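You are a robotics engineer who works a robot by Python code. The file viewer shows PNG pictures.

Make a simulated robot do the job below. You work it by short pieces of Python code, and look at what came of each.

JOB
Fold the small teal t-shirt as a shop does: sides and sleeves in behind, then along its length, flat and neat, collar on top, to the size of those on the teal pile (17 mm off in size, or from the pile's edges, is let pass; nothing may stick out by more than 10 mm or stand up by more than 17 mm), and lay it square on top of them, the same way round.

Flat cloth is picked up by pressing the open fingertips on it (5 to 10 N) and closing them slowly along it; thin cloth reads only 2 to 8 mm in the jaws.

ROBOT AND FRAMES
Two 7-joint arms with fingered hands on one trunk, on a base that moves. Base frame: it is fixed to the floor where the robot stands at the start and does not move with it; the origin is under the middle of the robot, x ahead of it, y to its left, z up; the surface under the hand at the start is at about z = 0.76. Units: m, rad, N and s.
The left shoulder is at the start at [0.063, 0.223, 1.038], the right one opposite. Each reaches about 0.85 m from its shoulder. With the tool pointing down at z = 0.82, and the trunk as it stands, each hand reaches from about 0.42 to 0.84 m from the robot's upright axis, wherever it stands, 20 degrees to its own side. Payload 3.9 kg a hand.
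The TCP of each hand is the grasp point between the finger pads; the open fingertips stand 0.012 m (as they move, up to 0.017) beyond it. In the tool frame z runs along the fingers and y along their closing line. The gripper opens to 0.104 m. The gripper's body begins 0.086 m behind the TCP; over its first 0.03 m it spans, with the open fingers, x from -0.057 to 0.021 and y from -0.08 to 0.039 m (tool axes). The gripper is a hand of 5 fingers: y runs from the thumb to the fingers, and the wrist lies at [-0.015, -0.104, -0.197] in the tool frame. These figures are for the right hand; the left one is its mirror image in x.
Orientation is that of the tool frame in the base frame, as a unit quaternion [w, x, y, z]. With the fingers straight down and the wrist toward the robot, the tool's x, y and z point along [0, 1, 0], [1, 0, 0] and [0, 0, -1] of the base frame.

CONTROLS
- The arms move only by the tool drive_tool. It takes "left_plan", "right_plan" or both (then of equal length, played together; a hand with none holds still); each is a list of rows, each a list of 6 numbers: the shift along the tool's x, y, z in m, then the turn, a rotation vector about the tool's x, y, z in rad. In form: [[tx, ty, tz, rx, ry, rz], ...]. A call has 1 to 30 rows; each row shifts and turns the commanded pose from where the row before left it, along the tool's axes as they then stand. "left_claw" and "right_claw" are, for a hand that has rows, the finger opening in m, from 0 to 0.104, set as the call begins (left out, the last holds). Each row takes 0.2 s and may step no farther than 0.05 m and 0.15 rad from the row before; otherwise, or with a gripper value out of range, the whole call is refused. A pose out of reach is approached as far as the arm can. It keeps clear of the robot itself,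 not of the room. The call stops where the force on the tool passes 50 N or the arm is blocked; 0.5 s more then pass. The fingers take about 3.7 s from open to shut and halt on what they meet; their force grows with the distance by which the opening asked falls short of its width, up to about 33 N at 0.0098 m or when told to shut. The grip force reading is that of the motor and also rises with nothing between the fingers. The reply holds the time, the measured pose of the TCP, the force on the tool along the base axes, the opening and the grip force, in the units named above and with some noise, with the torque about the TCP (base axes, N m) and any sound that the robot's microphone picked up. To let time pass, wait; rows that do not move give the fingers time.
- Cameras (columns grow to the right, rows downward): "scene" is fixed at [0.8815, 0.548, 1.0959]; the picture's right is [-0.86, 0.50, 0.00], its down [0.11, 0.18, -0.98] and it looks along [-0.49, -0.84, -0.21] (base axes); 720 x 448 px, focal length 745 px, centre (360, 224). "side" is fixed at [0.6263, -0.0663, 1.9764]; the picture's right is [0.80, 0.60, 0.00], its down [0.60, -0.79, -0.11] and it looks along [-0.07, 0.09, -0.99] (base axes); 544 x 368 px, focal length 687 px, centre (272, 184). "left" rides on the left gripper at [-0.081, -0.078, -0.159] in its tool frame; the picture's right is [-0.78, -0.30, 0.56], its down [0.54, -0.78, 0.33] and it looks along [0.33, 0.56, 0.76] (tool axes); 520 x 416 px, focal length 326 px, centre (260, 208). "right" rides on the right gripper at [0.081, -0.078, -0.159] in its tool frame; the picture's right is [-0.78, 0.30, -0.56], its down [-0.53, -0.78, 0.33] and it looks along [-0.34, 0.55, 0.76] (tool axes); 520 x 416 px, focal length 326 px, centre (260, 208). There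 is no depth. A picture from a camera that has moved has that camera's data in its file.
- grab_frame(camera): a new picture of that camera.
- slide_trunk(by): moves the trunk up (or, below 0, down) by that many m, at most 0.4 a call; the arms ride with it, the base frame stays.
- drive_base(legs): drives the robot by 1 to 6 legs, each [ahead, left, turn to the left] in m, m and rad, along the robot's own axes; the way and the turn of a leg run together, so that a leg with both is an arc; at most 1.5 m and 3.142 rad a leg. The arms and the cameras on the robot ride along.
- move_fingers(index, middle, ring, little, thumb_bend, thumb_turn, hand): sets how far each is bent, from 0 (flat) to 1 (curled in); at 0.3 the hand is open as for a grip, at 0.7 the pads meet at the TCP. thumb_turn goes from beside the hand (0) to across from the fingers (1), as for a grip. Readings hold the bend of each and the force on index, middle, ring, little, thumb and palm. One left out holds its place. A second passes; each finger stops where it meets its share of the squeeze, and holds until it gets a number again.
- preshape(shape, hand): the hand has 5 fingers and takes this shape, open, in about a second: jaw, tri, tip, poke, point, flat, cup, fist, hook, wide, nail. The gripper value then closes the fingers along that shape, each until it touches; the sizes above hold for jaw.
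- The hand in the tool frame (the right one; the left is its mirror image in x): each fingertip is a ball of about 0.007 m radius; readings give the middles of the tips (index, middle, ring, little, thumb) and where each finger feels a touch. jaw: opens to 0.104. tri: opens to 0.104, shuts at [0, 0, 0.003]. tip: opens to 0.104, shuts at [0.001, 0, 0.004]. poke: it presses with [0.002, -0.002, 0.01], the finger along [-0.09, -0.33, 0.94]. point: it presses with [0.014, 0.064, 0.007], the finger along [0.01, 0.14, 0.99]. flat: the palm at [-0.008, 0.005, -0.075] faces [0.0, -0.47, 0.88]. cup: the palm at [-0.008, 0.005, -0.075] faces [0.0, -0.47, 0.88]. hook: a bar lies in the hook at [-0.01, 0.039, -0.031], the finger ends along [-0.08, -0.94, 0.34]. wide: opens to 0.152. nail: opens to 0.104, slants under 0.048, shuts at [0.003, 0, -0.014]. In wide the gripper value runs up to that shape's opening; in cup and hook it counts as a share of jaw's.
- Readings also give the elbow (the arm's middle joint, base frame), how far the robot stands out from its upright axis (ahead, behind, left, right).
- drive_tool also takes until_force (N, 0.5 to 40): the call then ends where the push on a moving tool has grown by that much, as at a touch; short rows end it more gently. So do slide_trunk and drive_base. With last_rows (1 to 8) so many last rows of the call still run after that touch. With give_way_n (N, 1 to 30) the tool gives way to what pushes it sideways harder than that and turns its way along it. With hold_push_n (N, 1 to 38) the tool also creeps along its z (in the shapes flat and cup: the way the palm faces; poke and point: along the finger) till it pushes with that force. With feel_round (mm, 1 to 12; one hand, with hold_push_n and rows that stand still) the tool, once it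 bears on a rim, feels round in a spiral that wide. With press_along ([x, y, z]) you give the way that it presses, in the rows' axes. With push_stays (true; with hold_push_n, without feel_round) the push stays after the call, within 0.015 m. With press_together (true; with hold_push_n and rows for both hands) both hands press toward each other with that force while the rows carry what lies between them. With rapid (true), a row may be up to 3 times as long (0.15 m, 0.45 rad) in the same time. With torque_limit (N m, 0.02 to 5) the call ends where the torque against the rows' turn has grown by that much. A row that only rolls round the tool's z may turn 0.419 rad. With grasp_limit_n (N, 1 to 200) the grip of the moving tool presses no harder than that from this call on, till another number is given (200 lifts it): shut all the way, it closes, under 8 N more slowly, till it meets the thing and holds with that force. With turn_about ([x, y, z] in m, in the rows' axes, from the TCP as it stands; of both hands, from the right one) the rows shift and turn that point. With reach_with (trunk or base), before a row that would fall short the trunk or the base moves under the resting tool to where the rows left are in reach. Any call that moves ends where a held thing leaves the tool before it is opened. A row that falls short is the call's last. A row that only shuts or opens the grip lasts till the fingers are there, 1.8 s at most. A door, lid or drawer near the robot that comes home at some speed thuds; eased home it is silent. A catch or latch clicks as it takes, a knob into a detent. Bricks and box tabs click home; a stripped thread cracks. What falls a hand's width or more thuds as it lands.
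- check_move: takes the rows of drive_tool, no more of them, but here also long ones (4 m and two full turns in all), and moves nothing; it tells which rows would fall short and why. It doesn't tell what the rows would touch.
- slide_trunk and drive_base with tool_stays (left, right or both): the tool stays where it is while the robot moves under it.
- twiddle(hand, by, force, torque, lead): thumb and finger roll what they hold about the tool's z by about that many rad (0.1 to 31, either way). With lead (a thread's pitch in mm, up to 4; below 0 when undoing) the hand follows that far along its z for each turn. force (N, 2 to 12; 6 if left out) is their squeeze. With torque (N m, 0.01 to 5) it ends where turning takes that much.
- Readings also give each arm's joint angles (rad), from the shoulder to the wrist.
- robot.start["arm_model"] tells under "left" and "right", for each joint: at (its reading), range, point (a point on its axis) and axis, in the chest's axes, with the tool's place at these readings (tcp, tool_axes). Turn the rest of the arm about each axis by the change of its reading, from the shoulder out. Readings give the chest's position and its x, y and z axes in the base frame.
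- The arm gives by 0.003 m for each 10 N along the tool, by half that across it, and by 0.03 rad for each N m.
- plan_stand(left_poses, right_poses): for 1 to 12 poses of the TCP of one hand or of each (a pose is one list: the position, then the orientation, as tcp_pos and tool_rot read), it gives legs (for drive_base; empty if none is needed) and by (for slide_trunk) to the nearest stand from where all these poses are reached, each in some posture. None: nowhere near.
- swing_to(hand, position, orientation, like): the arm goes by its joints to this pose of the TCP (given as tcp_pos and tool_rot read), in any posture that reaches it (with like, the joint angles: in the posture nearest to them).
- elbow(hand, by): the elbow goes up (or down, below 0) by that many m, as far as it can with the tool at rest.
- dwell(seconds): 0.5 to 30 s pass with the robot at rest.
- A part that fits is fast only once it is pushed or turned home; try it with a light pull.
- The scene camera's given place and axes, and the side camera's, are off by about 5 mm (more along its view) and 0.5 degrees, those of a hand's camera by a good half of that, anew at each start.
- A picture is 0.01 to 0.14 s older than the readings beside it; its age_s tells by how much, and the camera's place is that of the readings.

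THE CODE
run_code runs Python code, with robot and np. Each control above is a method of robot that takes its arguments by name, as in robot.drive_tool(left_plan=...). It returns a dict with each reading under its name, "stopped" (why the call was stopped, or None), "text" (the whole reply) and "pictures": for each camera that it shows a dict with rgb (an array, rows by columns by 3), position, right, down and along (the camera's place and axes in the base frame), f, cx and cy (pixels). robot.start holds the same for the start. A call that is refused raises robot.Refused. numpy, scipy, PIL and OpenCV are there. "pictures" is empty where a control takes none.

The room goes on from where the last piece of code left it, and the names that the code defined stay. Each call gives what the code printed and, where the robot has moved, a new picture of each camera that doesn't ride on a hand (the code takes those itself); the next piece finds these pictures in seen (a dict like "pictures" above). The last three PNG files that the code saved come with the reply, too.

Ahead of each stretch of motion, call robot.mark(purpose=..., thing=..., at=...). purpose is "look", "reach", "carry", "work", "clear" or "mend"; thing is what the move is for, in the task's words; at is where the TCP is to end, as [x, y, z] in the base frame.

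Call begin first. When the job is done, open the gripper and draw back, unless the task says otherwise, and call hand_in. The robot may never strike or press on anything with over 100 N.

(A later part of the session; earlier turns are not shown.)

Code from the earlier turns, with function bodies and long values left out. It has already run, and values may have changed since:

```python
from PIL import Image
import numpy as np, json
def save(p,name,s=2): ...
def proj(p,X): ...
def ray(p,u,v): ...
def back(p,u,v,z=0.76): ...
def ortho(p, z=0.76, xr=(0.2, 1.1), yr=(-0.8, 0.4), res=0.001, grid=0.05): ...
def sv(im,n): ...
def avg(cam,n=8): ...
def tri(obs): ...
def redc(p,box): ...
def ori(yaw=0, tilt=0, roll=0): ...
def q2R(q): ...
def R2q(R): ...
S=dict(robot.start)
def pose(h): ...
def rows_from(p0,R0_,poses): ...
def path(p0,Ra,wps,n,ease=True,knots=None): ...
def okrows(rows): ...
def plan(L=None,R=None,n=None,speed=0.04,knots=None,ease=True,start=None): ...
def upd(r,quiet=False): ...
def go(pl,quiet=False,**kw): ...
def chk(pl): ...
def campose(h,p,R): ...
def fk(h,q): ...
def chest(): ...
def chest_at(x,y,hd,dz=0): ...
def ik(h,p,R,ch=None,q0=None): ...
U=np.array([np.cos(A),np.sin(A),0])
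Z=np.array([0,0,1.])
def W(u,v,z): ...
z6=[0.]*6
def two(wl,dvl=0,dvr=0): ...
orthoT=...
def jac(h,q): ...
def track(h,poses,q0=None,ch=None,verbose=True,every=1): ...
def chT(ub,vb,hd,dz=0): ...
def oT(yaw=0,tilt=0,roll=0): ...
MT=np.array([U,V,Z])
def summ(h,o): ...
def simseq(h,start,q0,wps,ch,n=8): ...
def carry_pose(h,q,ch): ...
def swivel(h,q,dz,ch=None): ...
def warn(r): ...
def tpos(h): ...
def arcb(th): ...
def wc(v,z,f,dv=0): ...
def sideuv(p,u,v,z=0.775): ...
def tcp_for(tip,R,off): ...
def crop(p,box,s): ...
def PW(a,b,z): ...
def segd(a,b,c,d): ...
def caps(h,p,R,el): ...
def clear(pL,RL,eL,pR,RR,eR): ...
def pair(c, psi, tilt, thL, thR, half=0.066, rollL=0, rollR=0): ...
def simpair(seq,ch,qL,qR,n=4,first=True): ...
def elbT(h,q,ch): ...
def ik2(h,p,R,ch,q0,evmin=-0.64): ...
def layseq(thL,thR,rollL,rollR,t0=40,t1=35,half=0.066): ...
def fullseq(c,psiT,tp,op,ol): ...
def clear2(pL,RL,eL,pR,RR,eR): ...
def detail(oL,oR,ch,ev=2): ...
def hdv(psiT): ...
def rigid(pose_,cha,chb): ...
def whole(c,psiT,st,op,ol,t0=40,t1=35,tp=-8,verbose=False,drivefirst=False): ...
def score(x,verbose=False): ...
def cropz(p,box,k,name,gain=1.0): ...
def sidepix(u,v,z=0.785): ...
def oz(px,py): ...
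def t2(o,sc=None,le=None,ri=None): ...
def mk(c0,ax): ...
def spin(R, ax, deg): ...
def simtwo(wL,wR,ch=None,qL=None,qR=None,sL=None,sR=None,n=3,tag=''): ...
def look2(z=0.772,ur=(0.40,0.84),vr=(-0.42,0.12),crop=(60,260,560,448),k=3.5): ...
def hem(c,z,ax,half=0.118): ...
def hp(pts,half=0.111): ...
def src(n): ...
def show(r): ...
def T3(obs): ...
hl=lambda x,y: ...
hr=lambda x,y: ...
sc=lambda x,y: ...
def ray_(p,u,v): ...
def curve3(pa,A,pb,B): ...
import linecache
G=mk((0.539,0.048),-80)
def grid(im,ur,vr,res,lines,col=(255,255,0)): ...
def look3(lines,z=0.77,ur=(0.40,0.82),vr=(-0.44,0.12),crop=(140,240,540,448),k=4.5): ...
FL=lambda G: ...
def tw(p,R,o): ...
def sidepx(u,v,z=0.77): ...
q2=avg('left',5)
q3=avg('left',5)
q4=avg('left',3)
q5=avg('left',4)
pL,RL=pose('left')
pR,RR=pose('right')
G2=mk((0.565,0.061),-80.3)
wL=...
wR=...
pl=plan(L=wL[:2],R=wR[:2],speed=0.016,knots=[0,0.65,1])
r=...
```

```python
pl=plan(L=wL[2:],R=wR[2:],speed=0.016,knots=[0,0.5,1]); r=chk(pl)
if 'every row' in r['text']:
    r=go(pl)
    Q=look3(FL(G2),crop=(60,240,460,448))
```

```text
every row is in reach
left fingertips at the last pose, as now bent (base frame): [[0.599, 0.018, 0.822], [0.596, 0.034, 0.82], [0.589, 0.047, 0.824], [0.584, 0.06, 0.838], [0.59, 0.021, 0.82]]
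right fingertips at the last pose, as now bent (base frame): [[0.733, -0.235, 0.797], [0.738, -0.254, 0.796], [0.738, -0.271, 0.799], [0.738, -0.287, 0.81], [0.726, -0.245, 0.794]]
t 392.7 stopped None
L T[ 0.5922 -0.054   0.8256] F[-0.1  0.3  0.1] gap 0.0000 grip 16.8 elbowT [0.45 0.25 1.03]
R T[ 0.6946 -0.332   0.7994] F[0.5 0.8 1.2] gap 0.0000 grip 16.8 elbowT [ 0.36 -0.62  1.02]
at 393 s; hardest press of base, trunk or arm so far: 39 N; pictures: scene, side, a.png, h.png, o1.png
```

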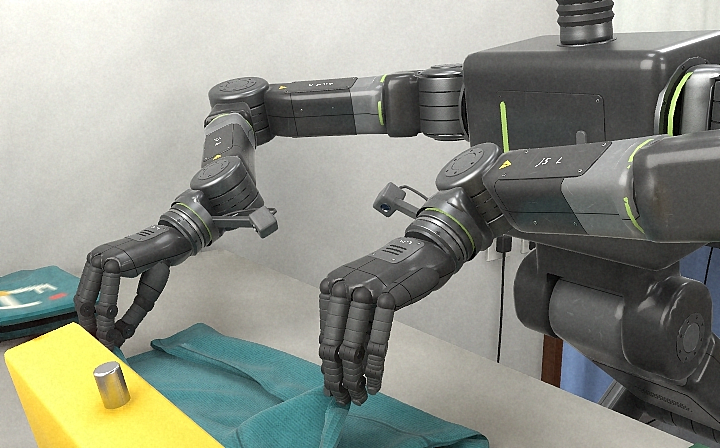

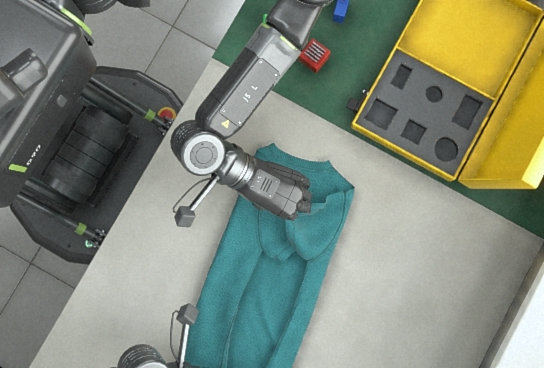

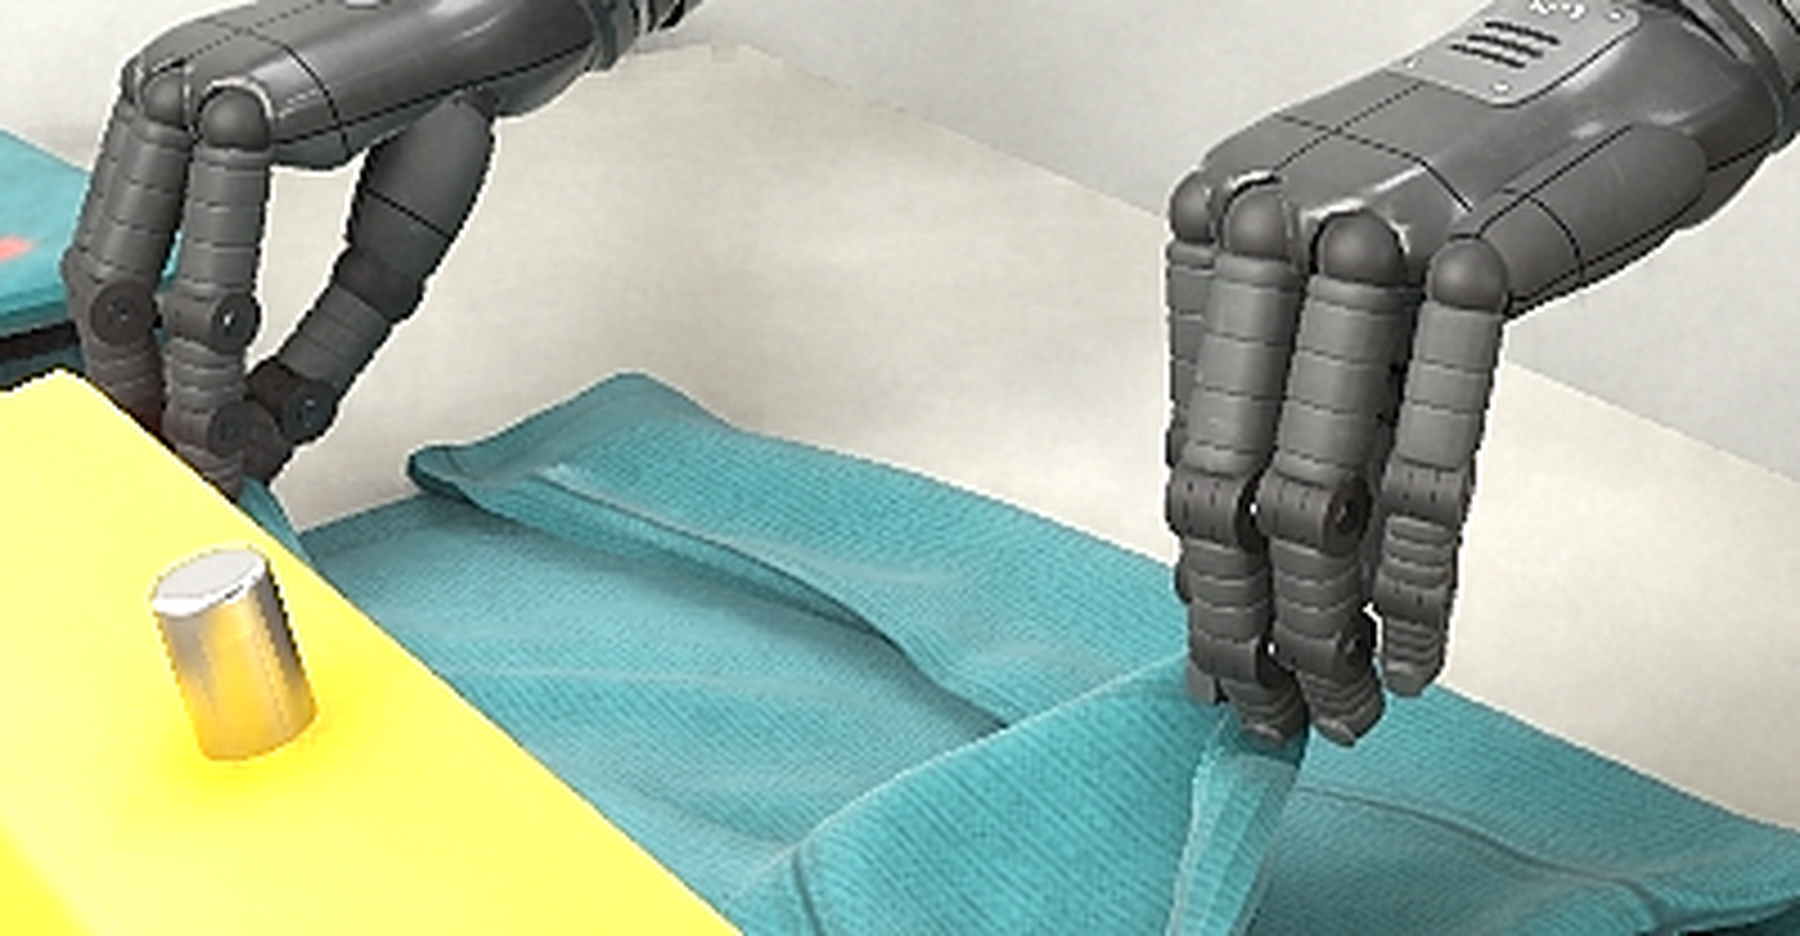

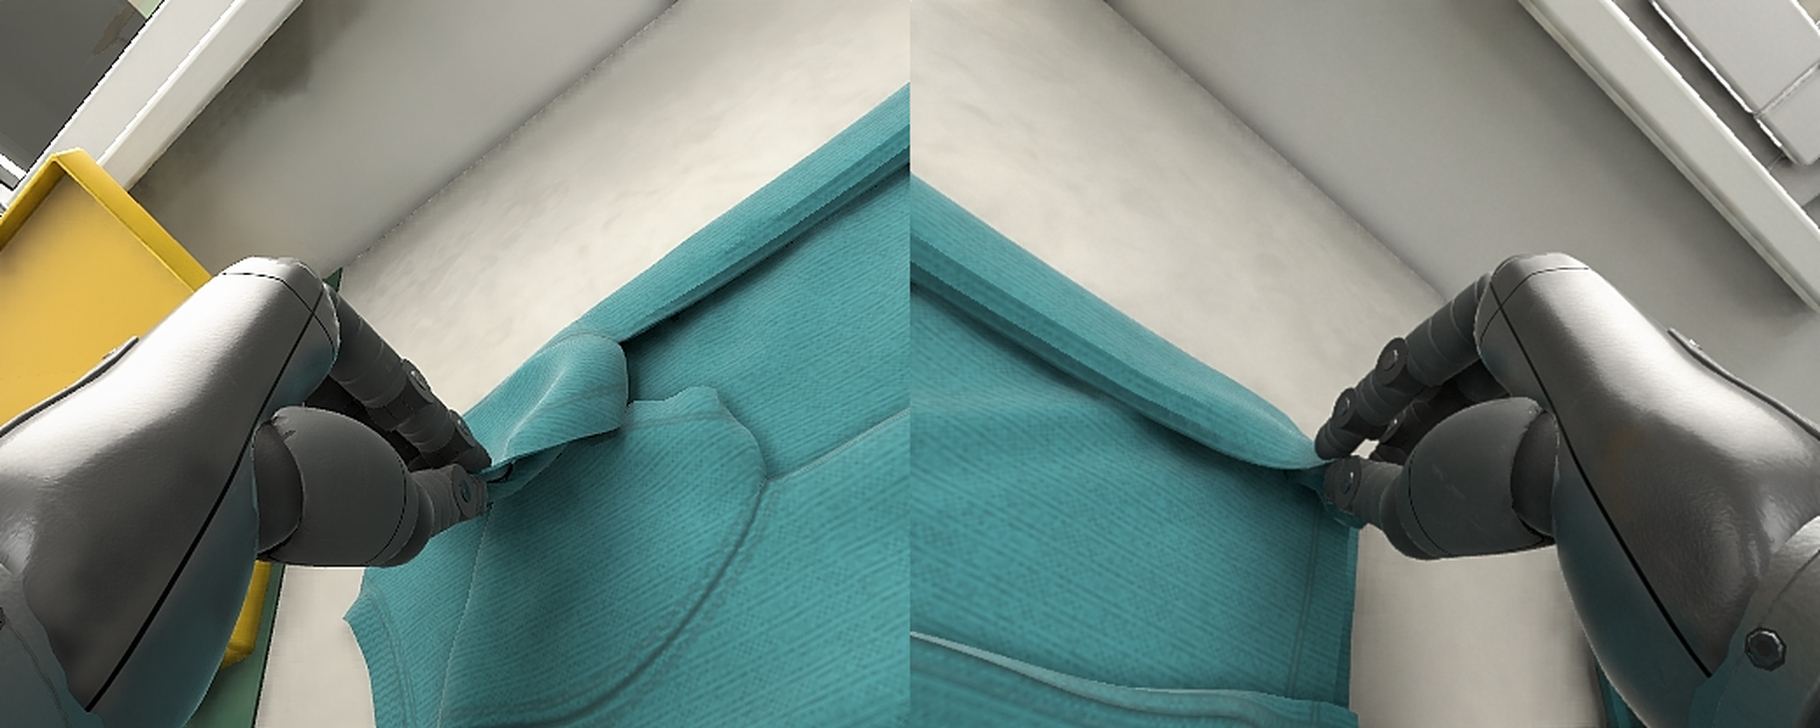

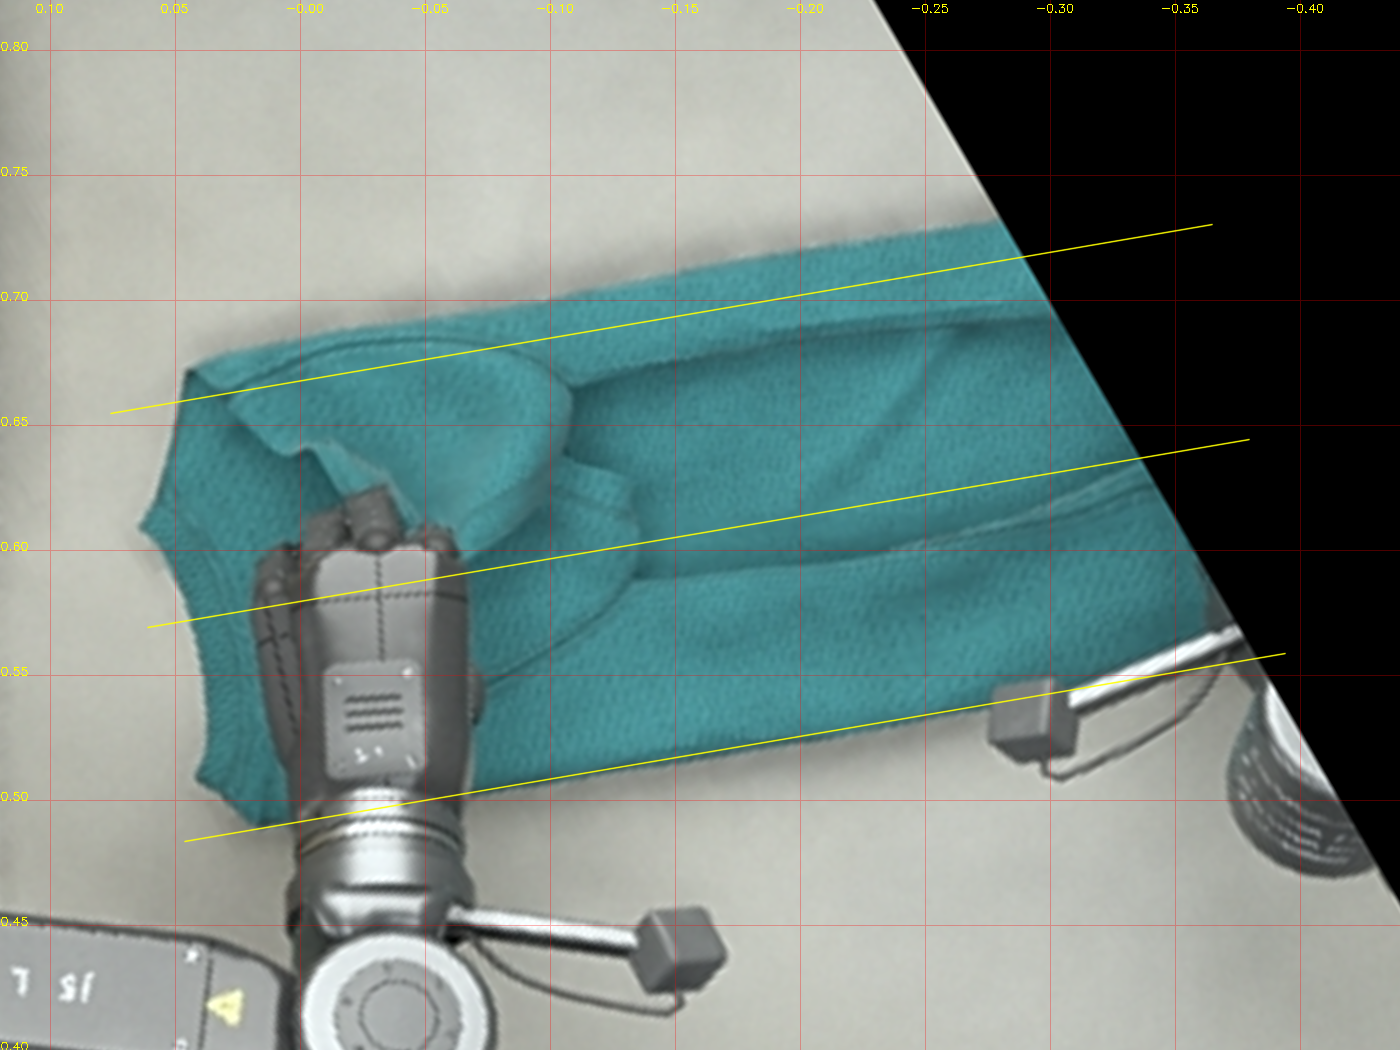

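```python
wL=[(G2(0.118,-0.020,0.823),oT(3,25)),(G2(0.118,-0.046,0.801),oT(2,31))]
wR=[(G2(0.409,0.042,0.802),oT(10,30)),(G2(0.409,0.028,0.791),oT(10,36))]
_=simtwo(wL,wR)
pl=plan(L=wL,R=wR,speed=0.011,knots=[0,0.5,1]); r=chk(pl)
if 'every row' in r['text']:
    r=go(pl)
    Q=look3(FL(G2),crop=(60,240,460,448))
```

```text
cl 0.102 cam cam at 0 
     l err 0.000 minmargin j6 0.08 q4min 2.32 elb zmin 0.992 (u 0.46) v[0.22,0.24] [ 1.6  0.5 -2.   2.4  0.1 -1.9  2. ] 
     r err 0.000 minmargin j4 0.37 q4min 2.04 elb zmin 0.983 (u 0.33) v[-0.64,-0.63] [ 1.5  1.1 -1.8  2.1 -0.2 -0.9  1.7]
every row is in reach
left fingertips at the last pose, as now bent (base frame): [[0.548, 0.002, 0.798], [0.547, 0.018, 0.796], [0.54, 0.031, 0.799], [0.532, 0.044, 0.812], [0.54, 0.006, 0.795]]
right fingertips at the last pose, as now bent (base frame): [[0.701, -0.244, 0.79], [0.706, -0.264, 0.788], [0.705, -0.281, 0.791], [0.704, -0.297, 0.801], [0.695, -0.254, 0.785]]
t 395.3 stopped None
L T[ 0.5397 -0.063   0.8003] F[-0.1  0.6  0.1] gap 0.0000 grip 15.5 elbowT [0.46 0.22 0.99]
R T[ 0.6614 -0.3368  0.7904] F[0.2 1.2 0.9] gap 0.0000 grip 16.0 elbowT [ 0.33 -0.64  0.98]
at 395 s; hardest press of base, trunk or arm so far: 39 N; pictures: scene, side, a.png, h.png, o1.png
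```

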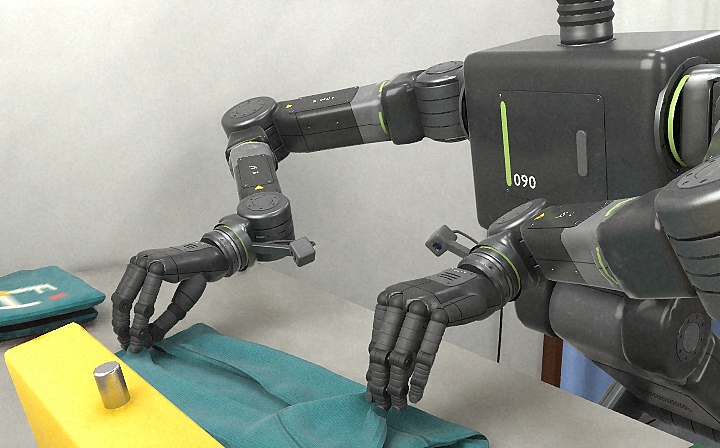

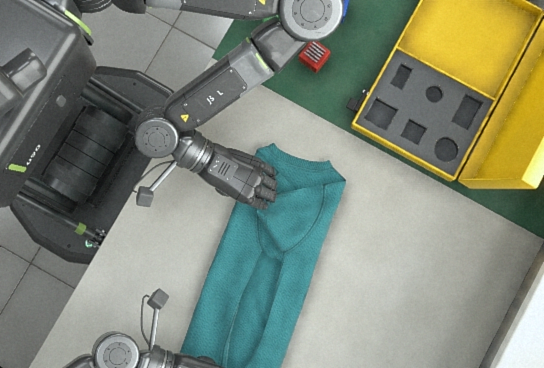

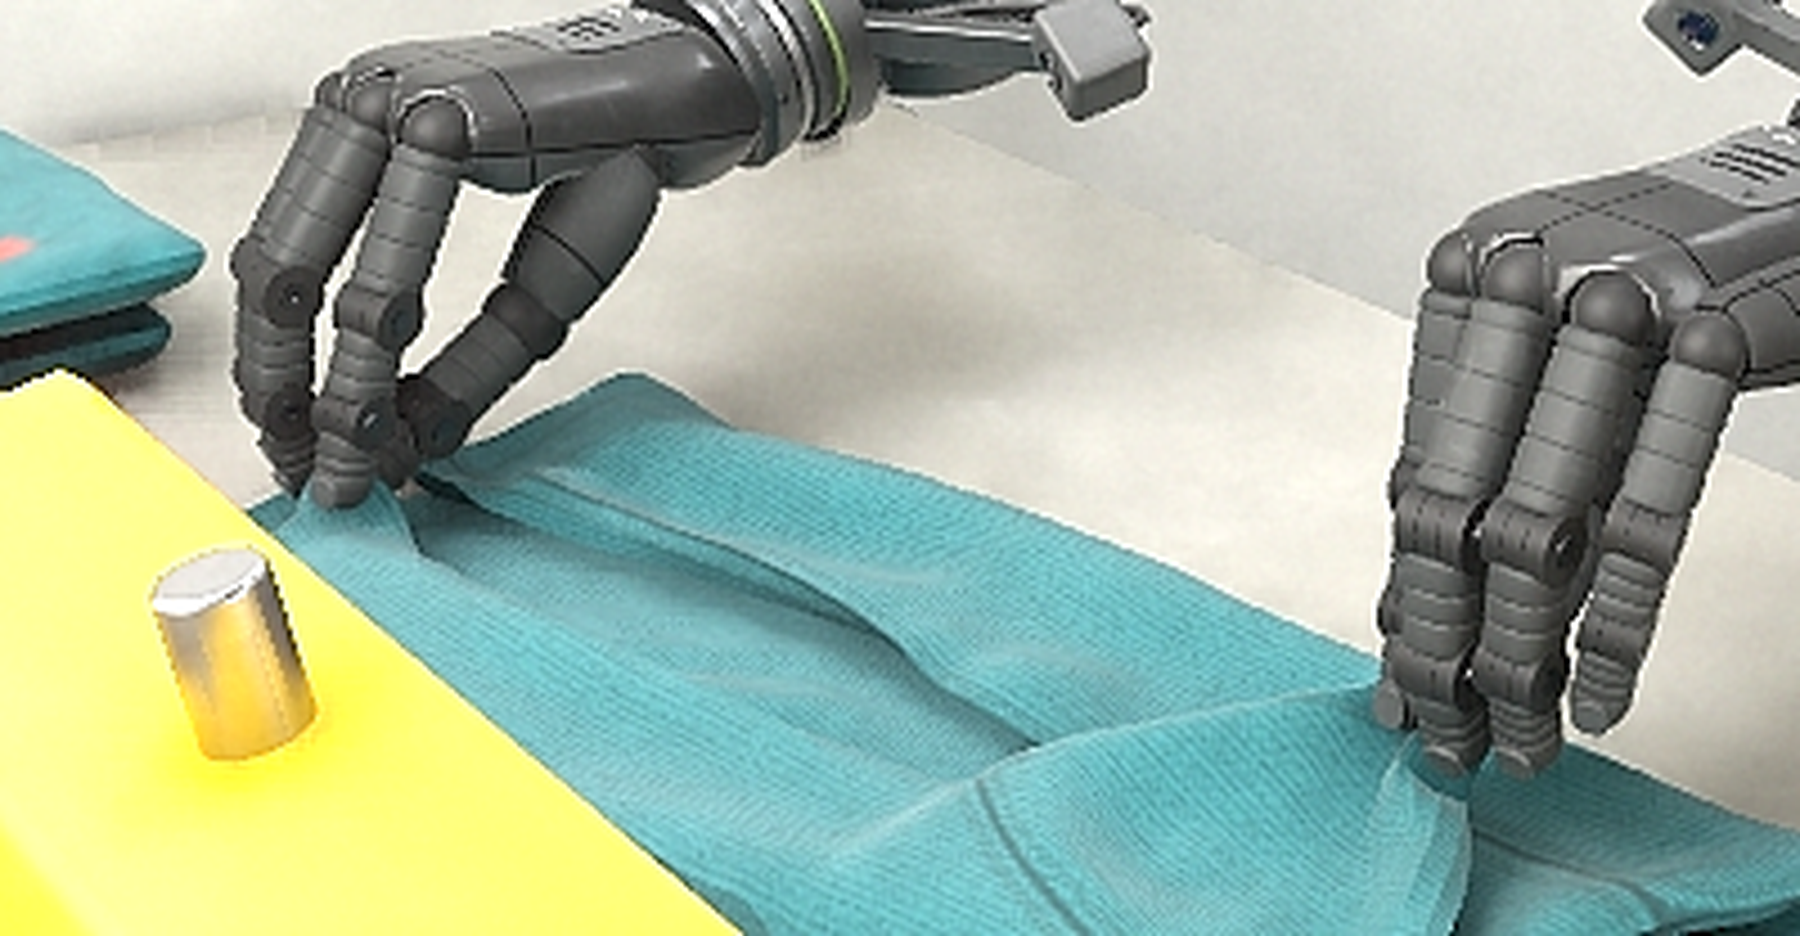

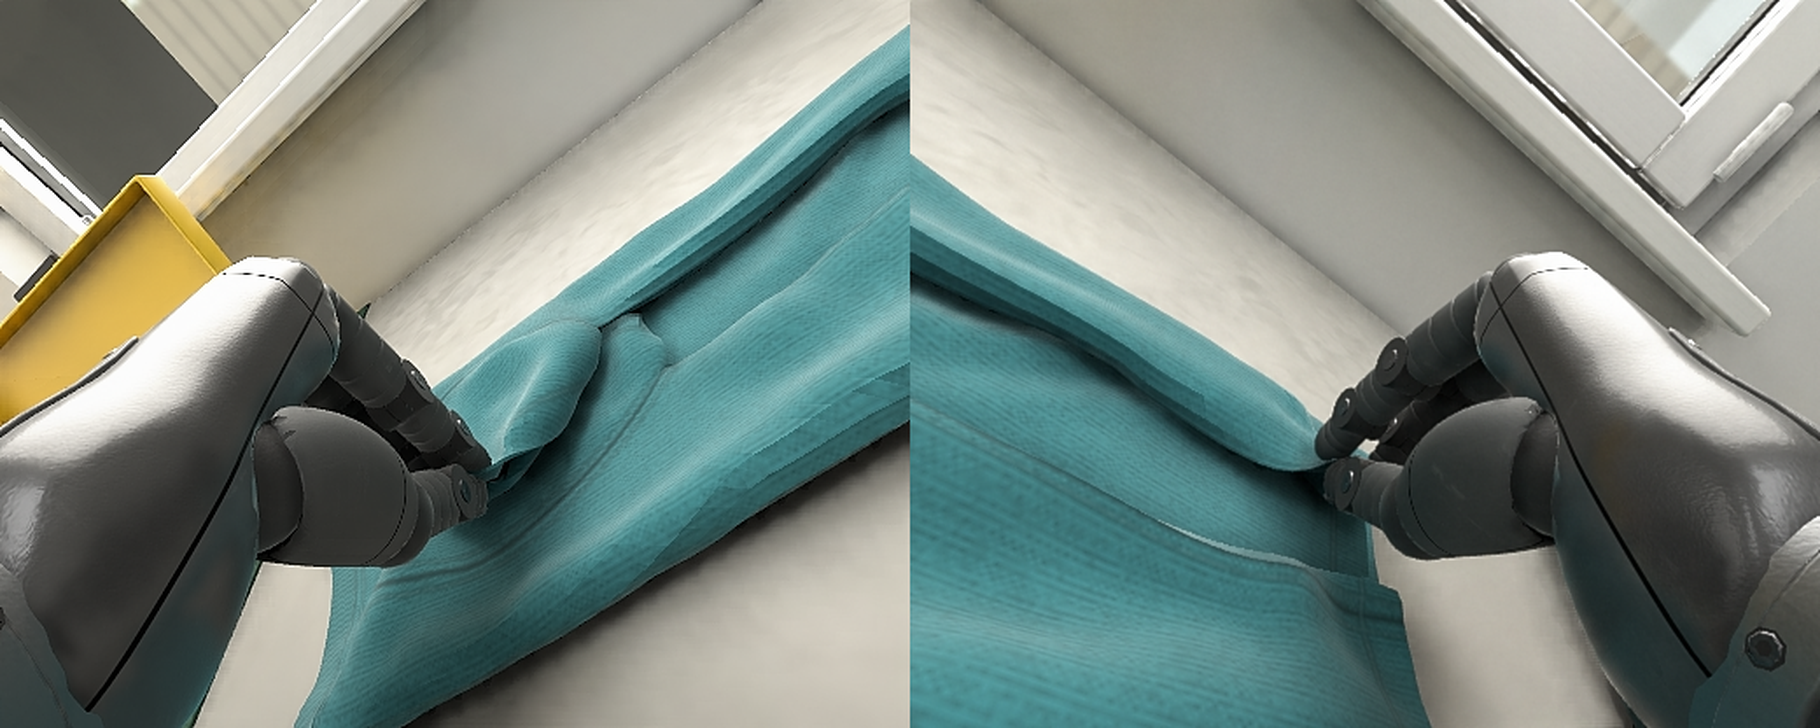

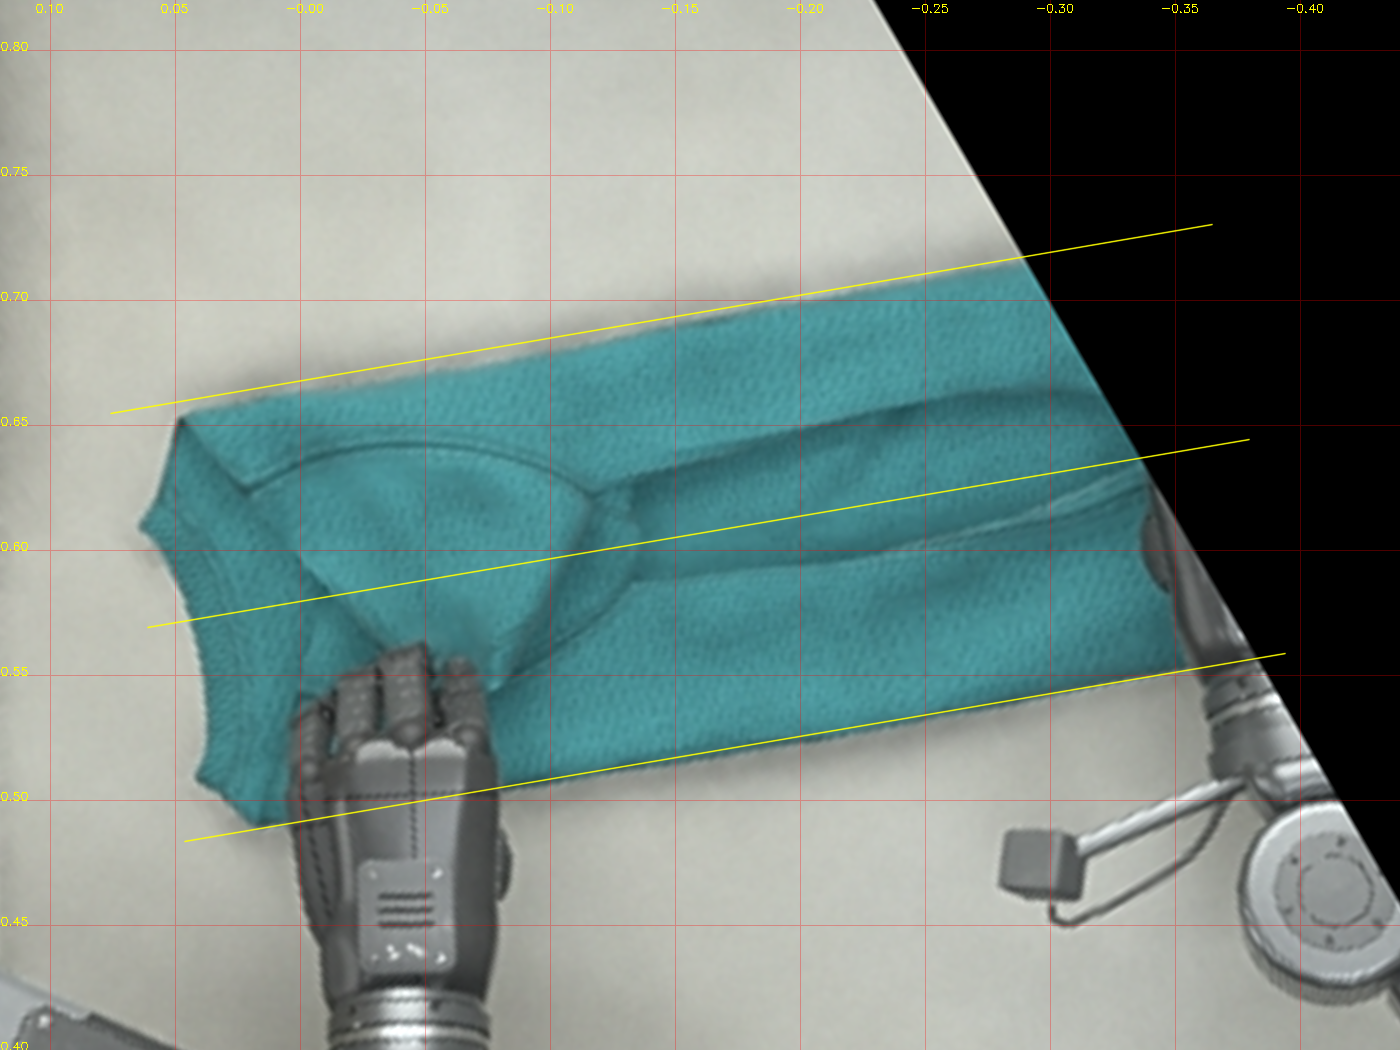

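```python
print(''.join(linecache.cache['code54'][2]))
robot.mark(purpose='clear',thing='teal t-shirt, far side fold',at=list(map(float,G2(0.118,-0.05,0.80))))
r=go(plan(L=[(G2(0.118,-0.046,0.796),oT(2,28)),(G2(0.118,-0.048,0.797),oT(2,22))],R=[(G2(0.409,0.028,0.788),oT(10,33)),(G2(0.409,0.026,0.790),oT(10,26))],n=5,knots=[0,0.35,1],ease=False),left_claw=0.026,right_claw=0.026)
Q=look3(FL(G2),crop=(60,240,460,448))
```

```text
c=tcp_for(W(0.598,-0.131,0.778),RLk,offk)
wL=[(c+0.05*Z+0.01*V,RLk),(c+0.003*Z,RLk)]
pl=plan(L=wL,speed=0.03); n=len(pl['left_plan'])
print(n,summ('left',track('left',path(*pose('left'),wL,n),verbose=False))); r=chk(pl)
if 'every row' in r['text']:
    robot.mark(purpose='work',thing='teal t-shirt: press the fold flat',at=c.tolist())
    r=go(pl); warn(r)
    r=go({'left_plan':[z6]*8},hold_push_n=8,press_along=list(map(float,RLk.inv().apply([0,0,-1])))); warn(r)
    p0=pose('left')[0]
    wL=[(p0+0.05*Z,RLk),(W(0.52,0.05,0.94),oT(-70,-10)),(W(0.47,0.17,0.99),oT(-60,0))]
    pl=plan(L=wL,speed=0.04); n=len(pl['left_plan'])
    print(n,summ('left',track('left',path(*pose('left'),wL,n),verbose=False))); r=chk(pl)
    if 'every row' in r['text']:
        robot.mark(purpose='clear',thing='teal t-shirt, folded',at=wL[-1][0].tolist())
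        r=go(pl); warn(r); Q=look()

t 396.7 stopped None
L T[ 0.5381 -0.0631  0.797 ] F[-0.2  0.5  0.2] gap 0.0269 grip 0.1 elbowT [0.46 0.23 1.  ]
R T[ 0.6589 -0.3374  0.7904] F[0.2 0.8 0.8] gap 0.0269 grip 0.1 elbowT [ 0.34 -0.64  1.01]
at 397 s; hardest press of base, trunk or arm so far: 39 N; pictures: scene, side, a.png, h.png, o1.png
```

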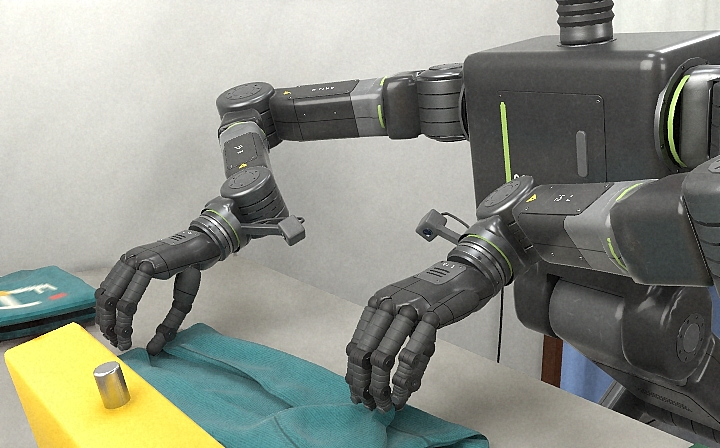

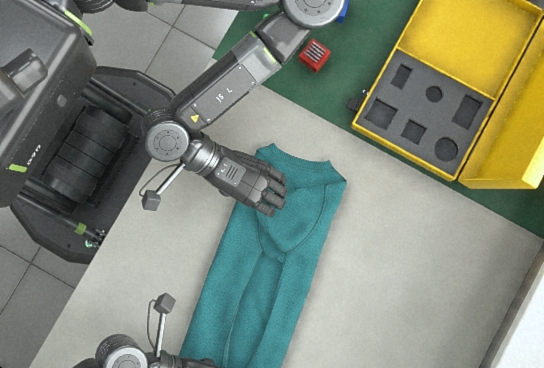

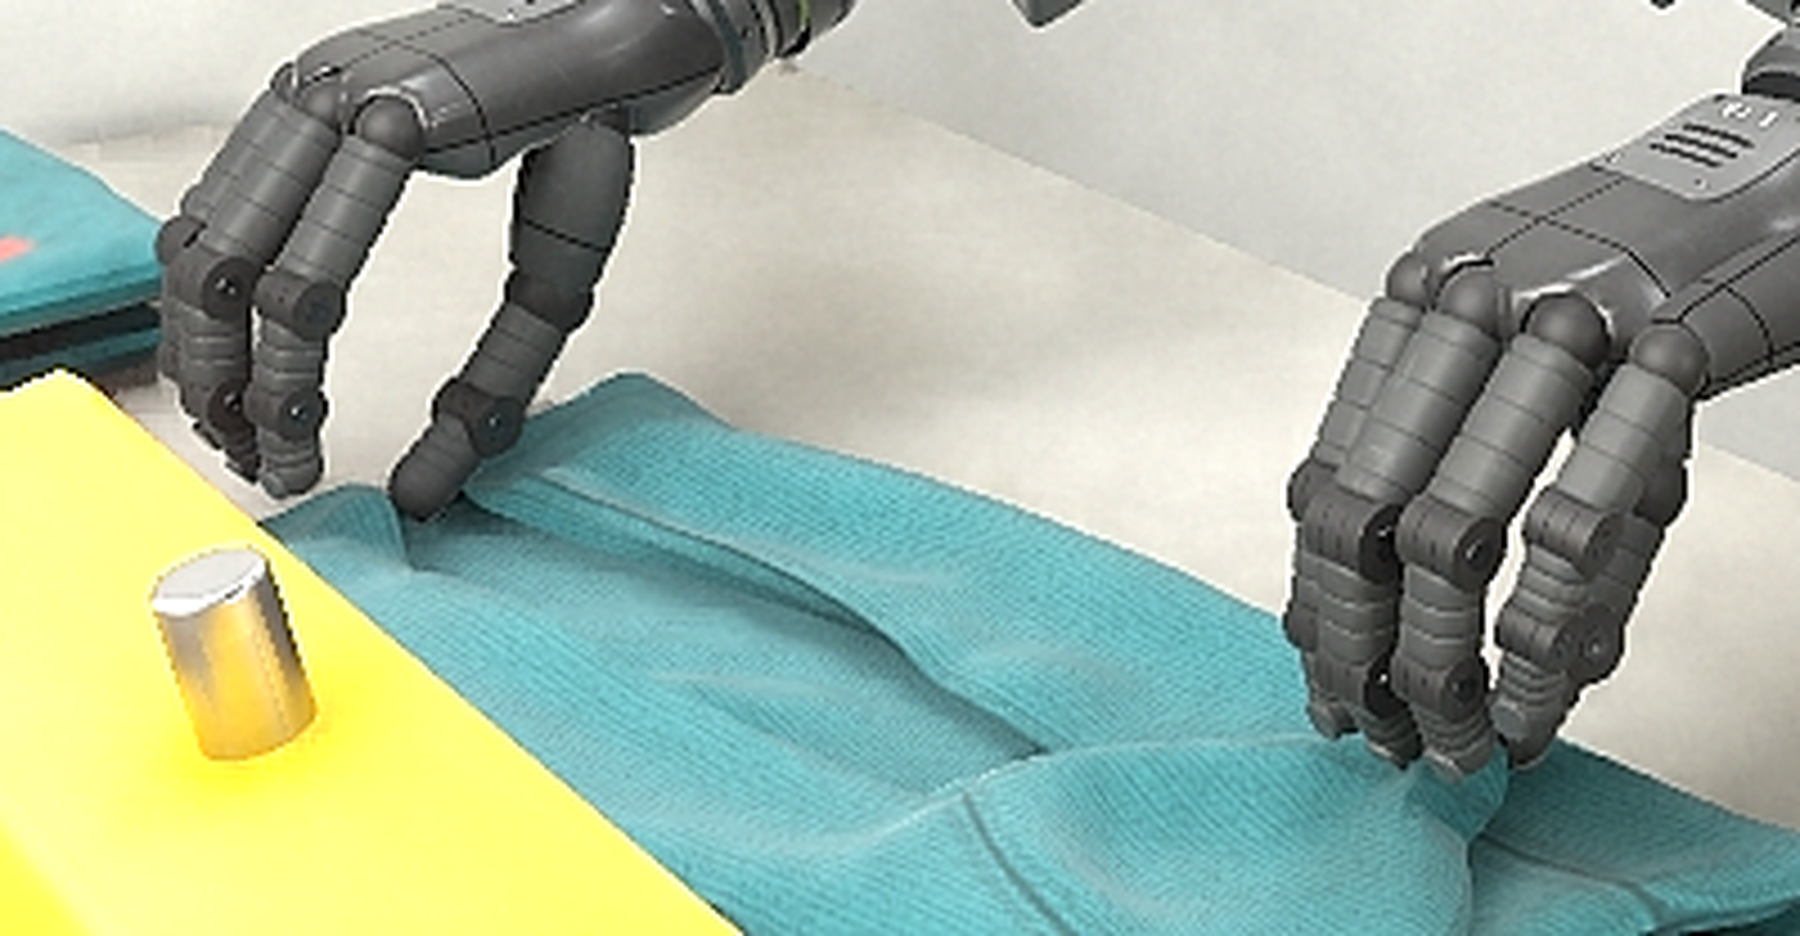

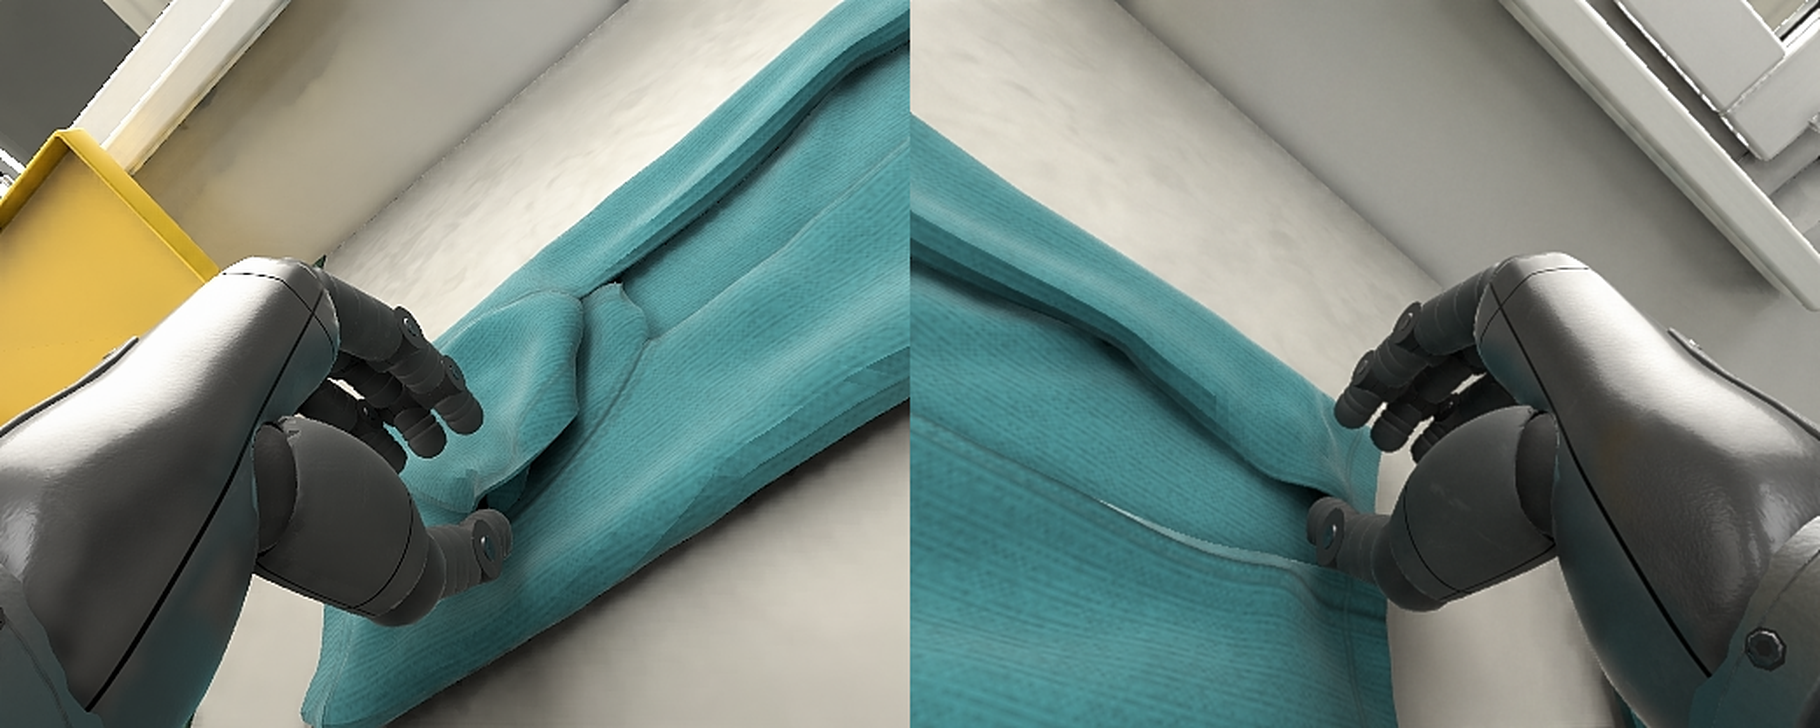

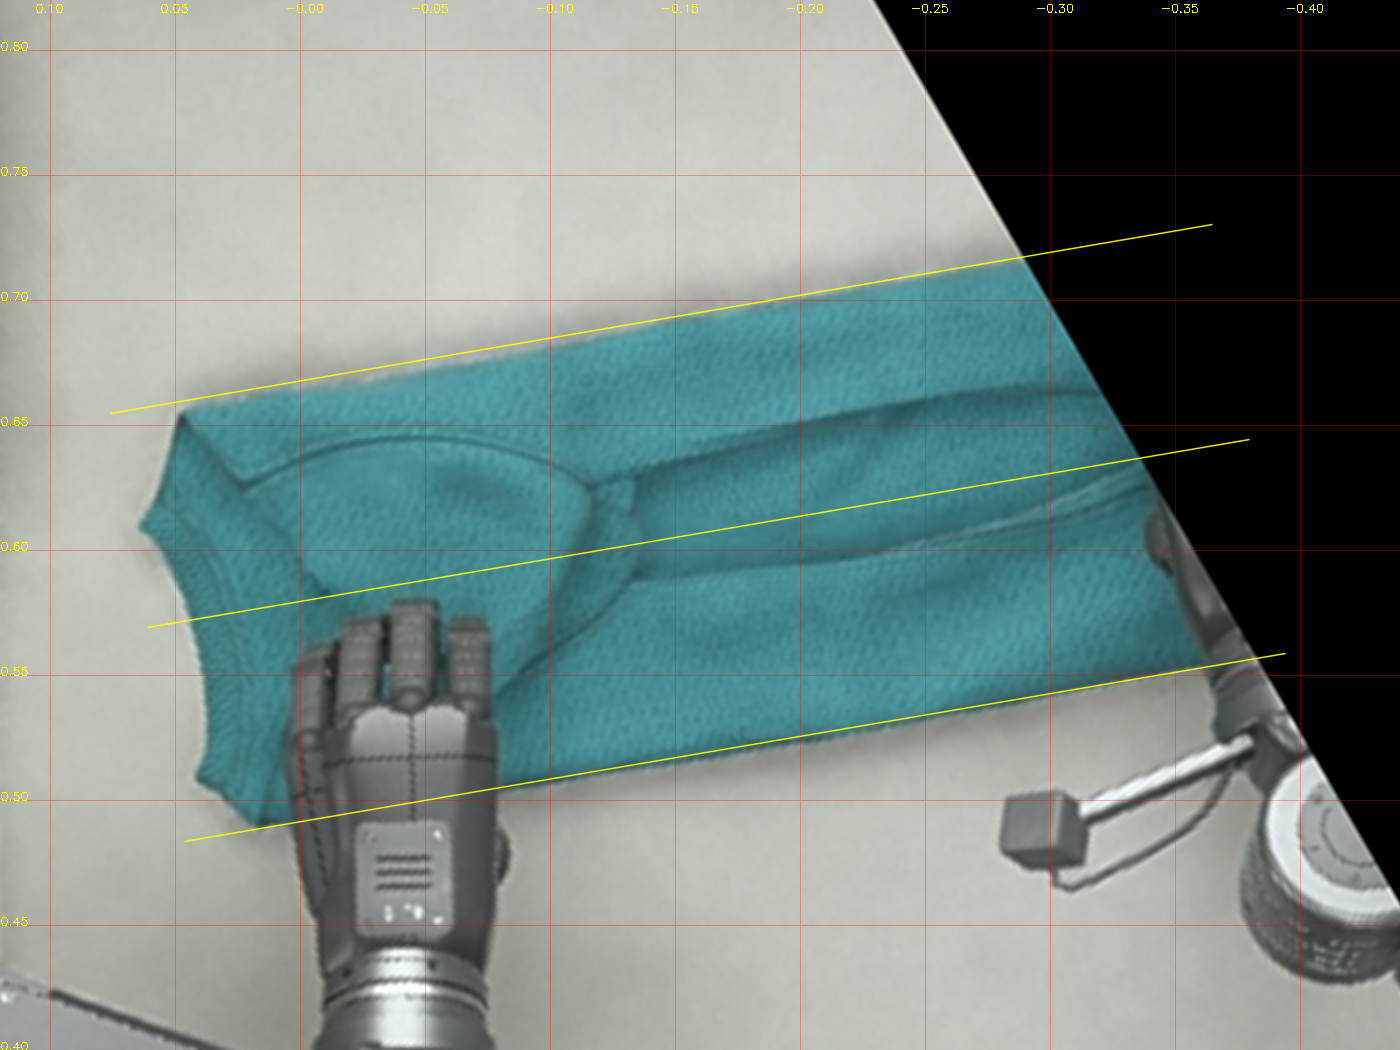

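```python
Q={c:avg(c,10) for c in ['scene','side','left','right']}
cropz(Q['left'],(210,120,420,330),5.5,'b.png',1.5)
cropz(Q['right'],(0,60,290,360),4,'c.png',1.5)
sv(orthoT(Q['side'],z=0.785,ur=(0.48,0.72),vr=(-0.20,0.08),res=0.0002,grid=0.02),'a.png')
T3([hl(583,297),(Q['side'],)+tuple(proj(Q['side'],W(0.625,-0.117,0.77)))])
```

```text
[ 0.625  -0.1168  0.7711] [array([ 0.1, -0.1]), array([ 0.1, -0.1])]
at 397 s; hardest press of base, trunk or arm so far: 39 N; pictures: b.png, c.png, a.png
```

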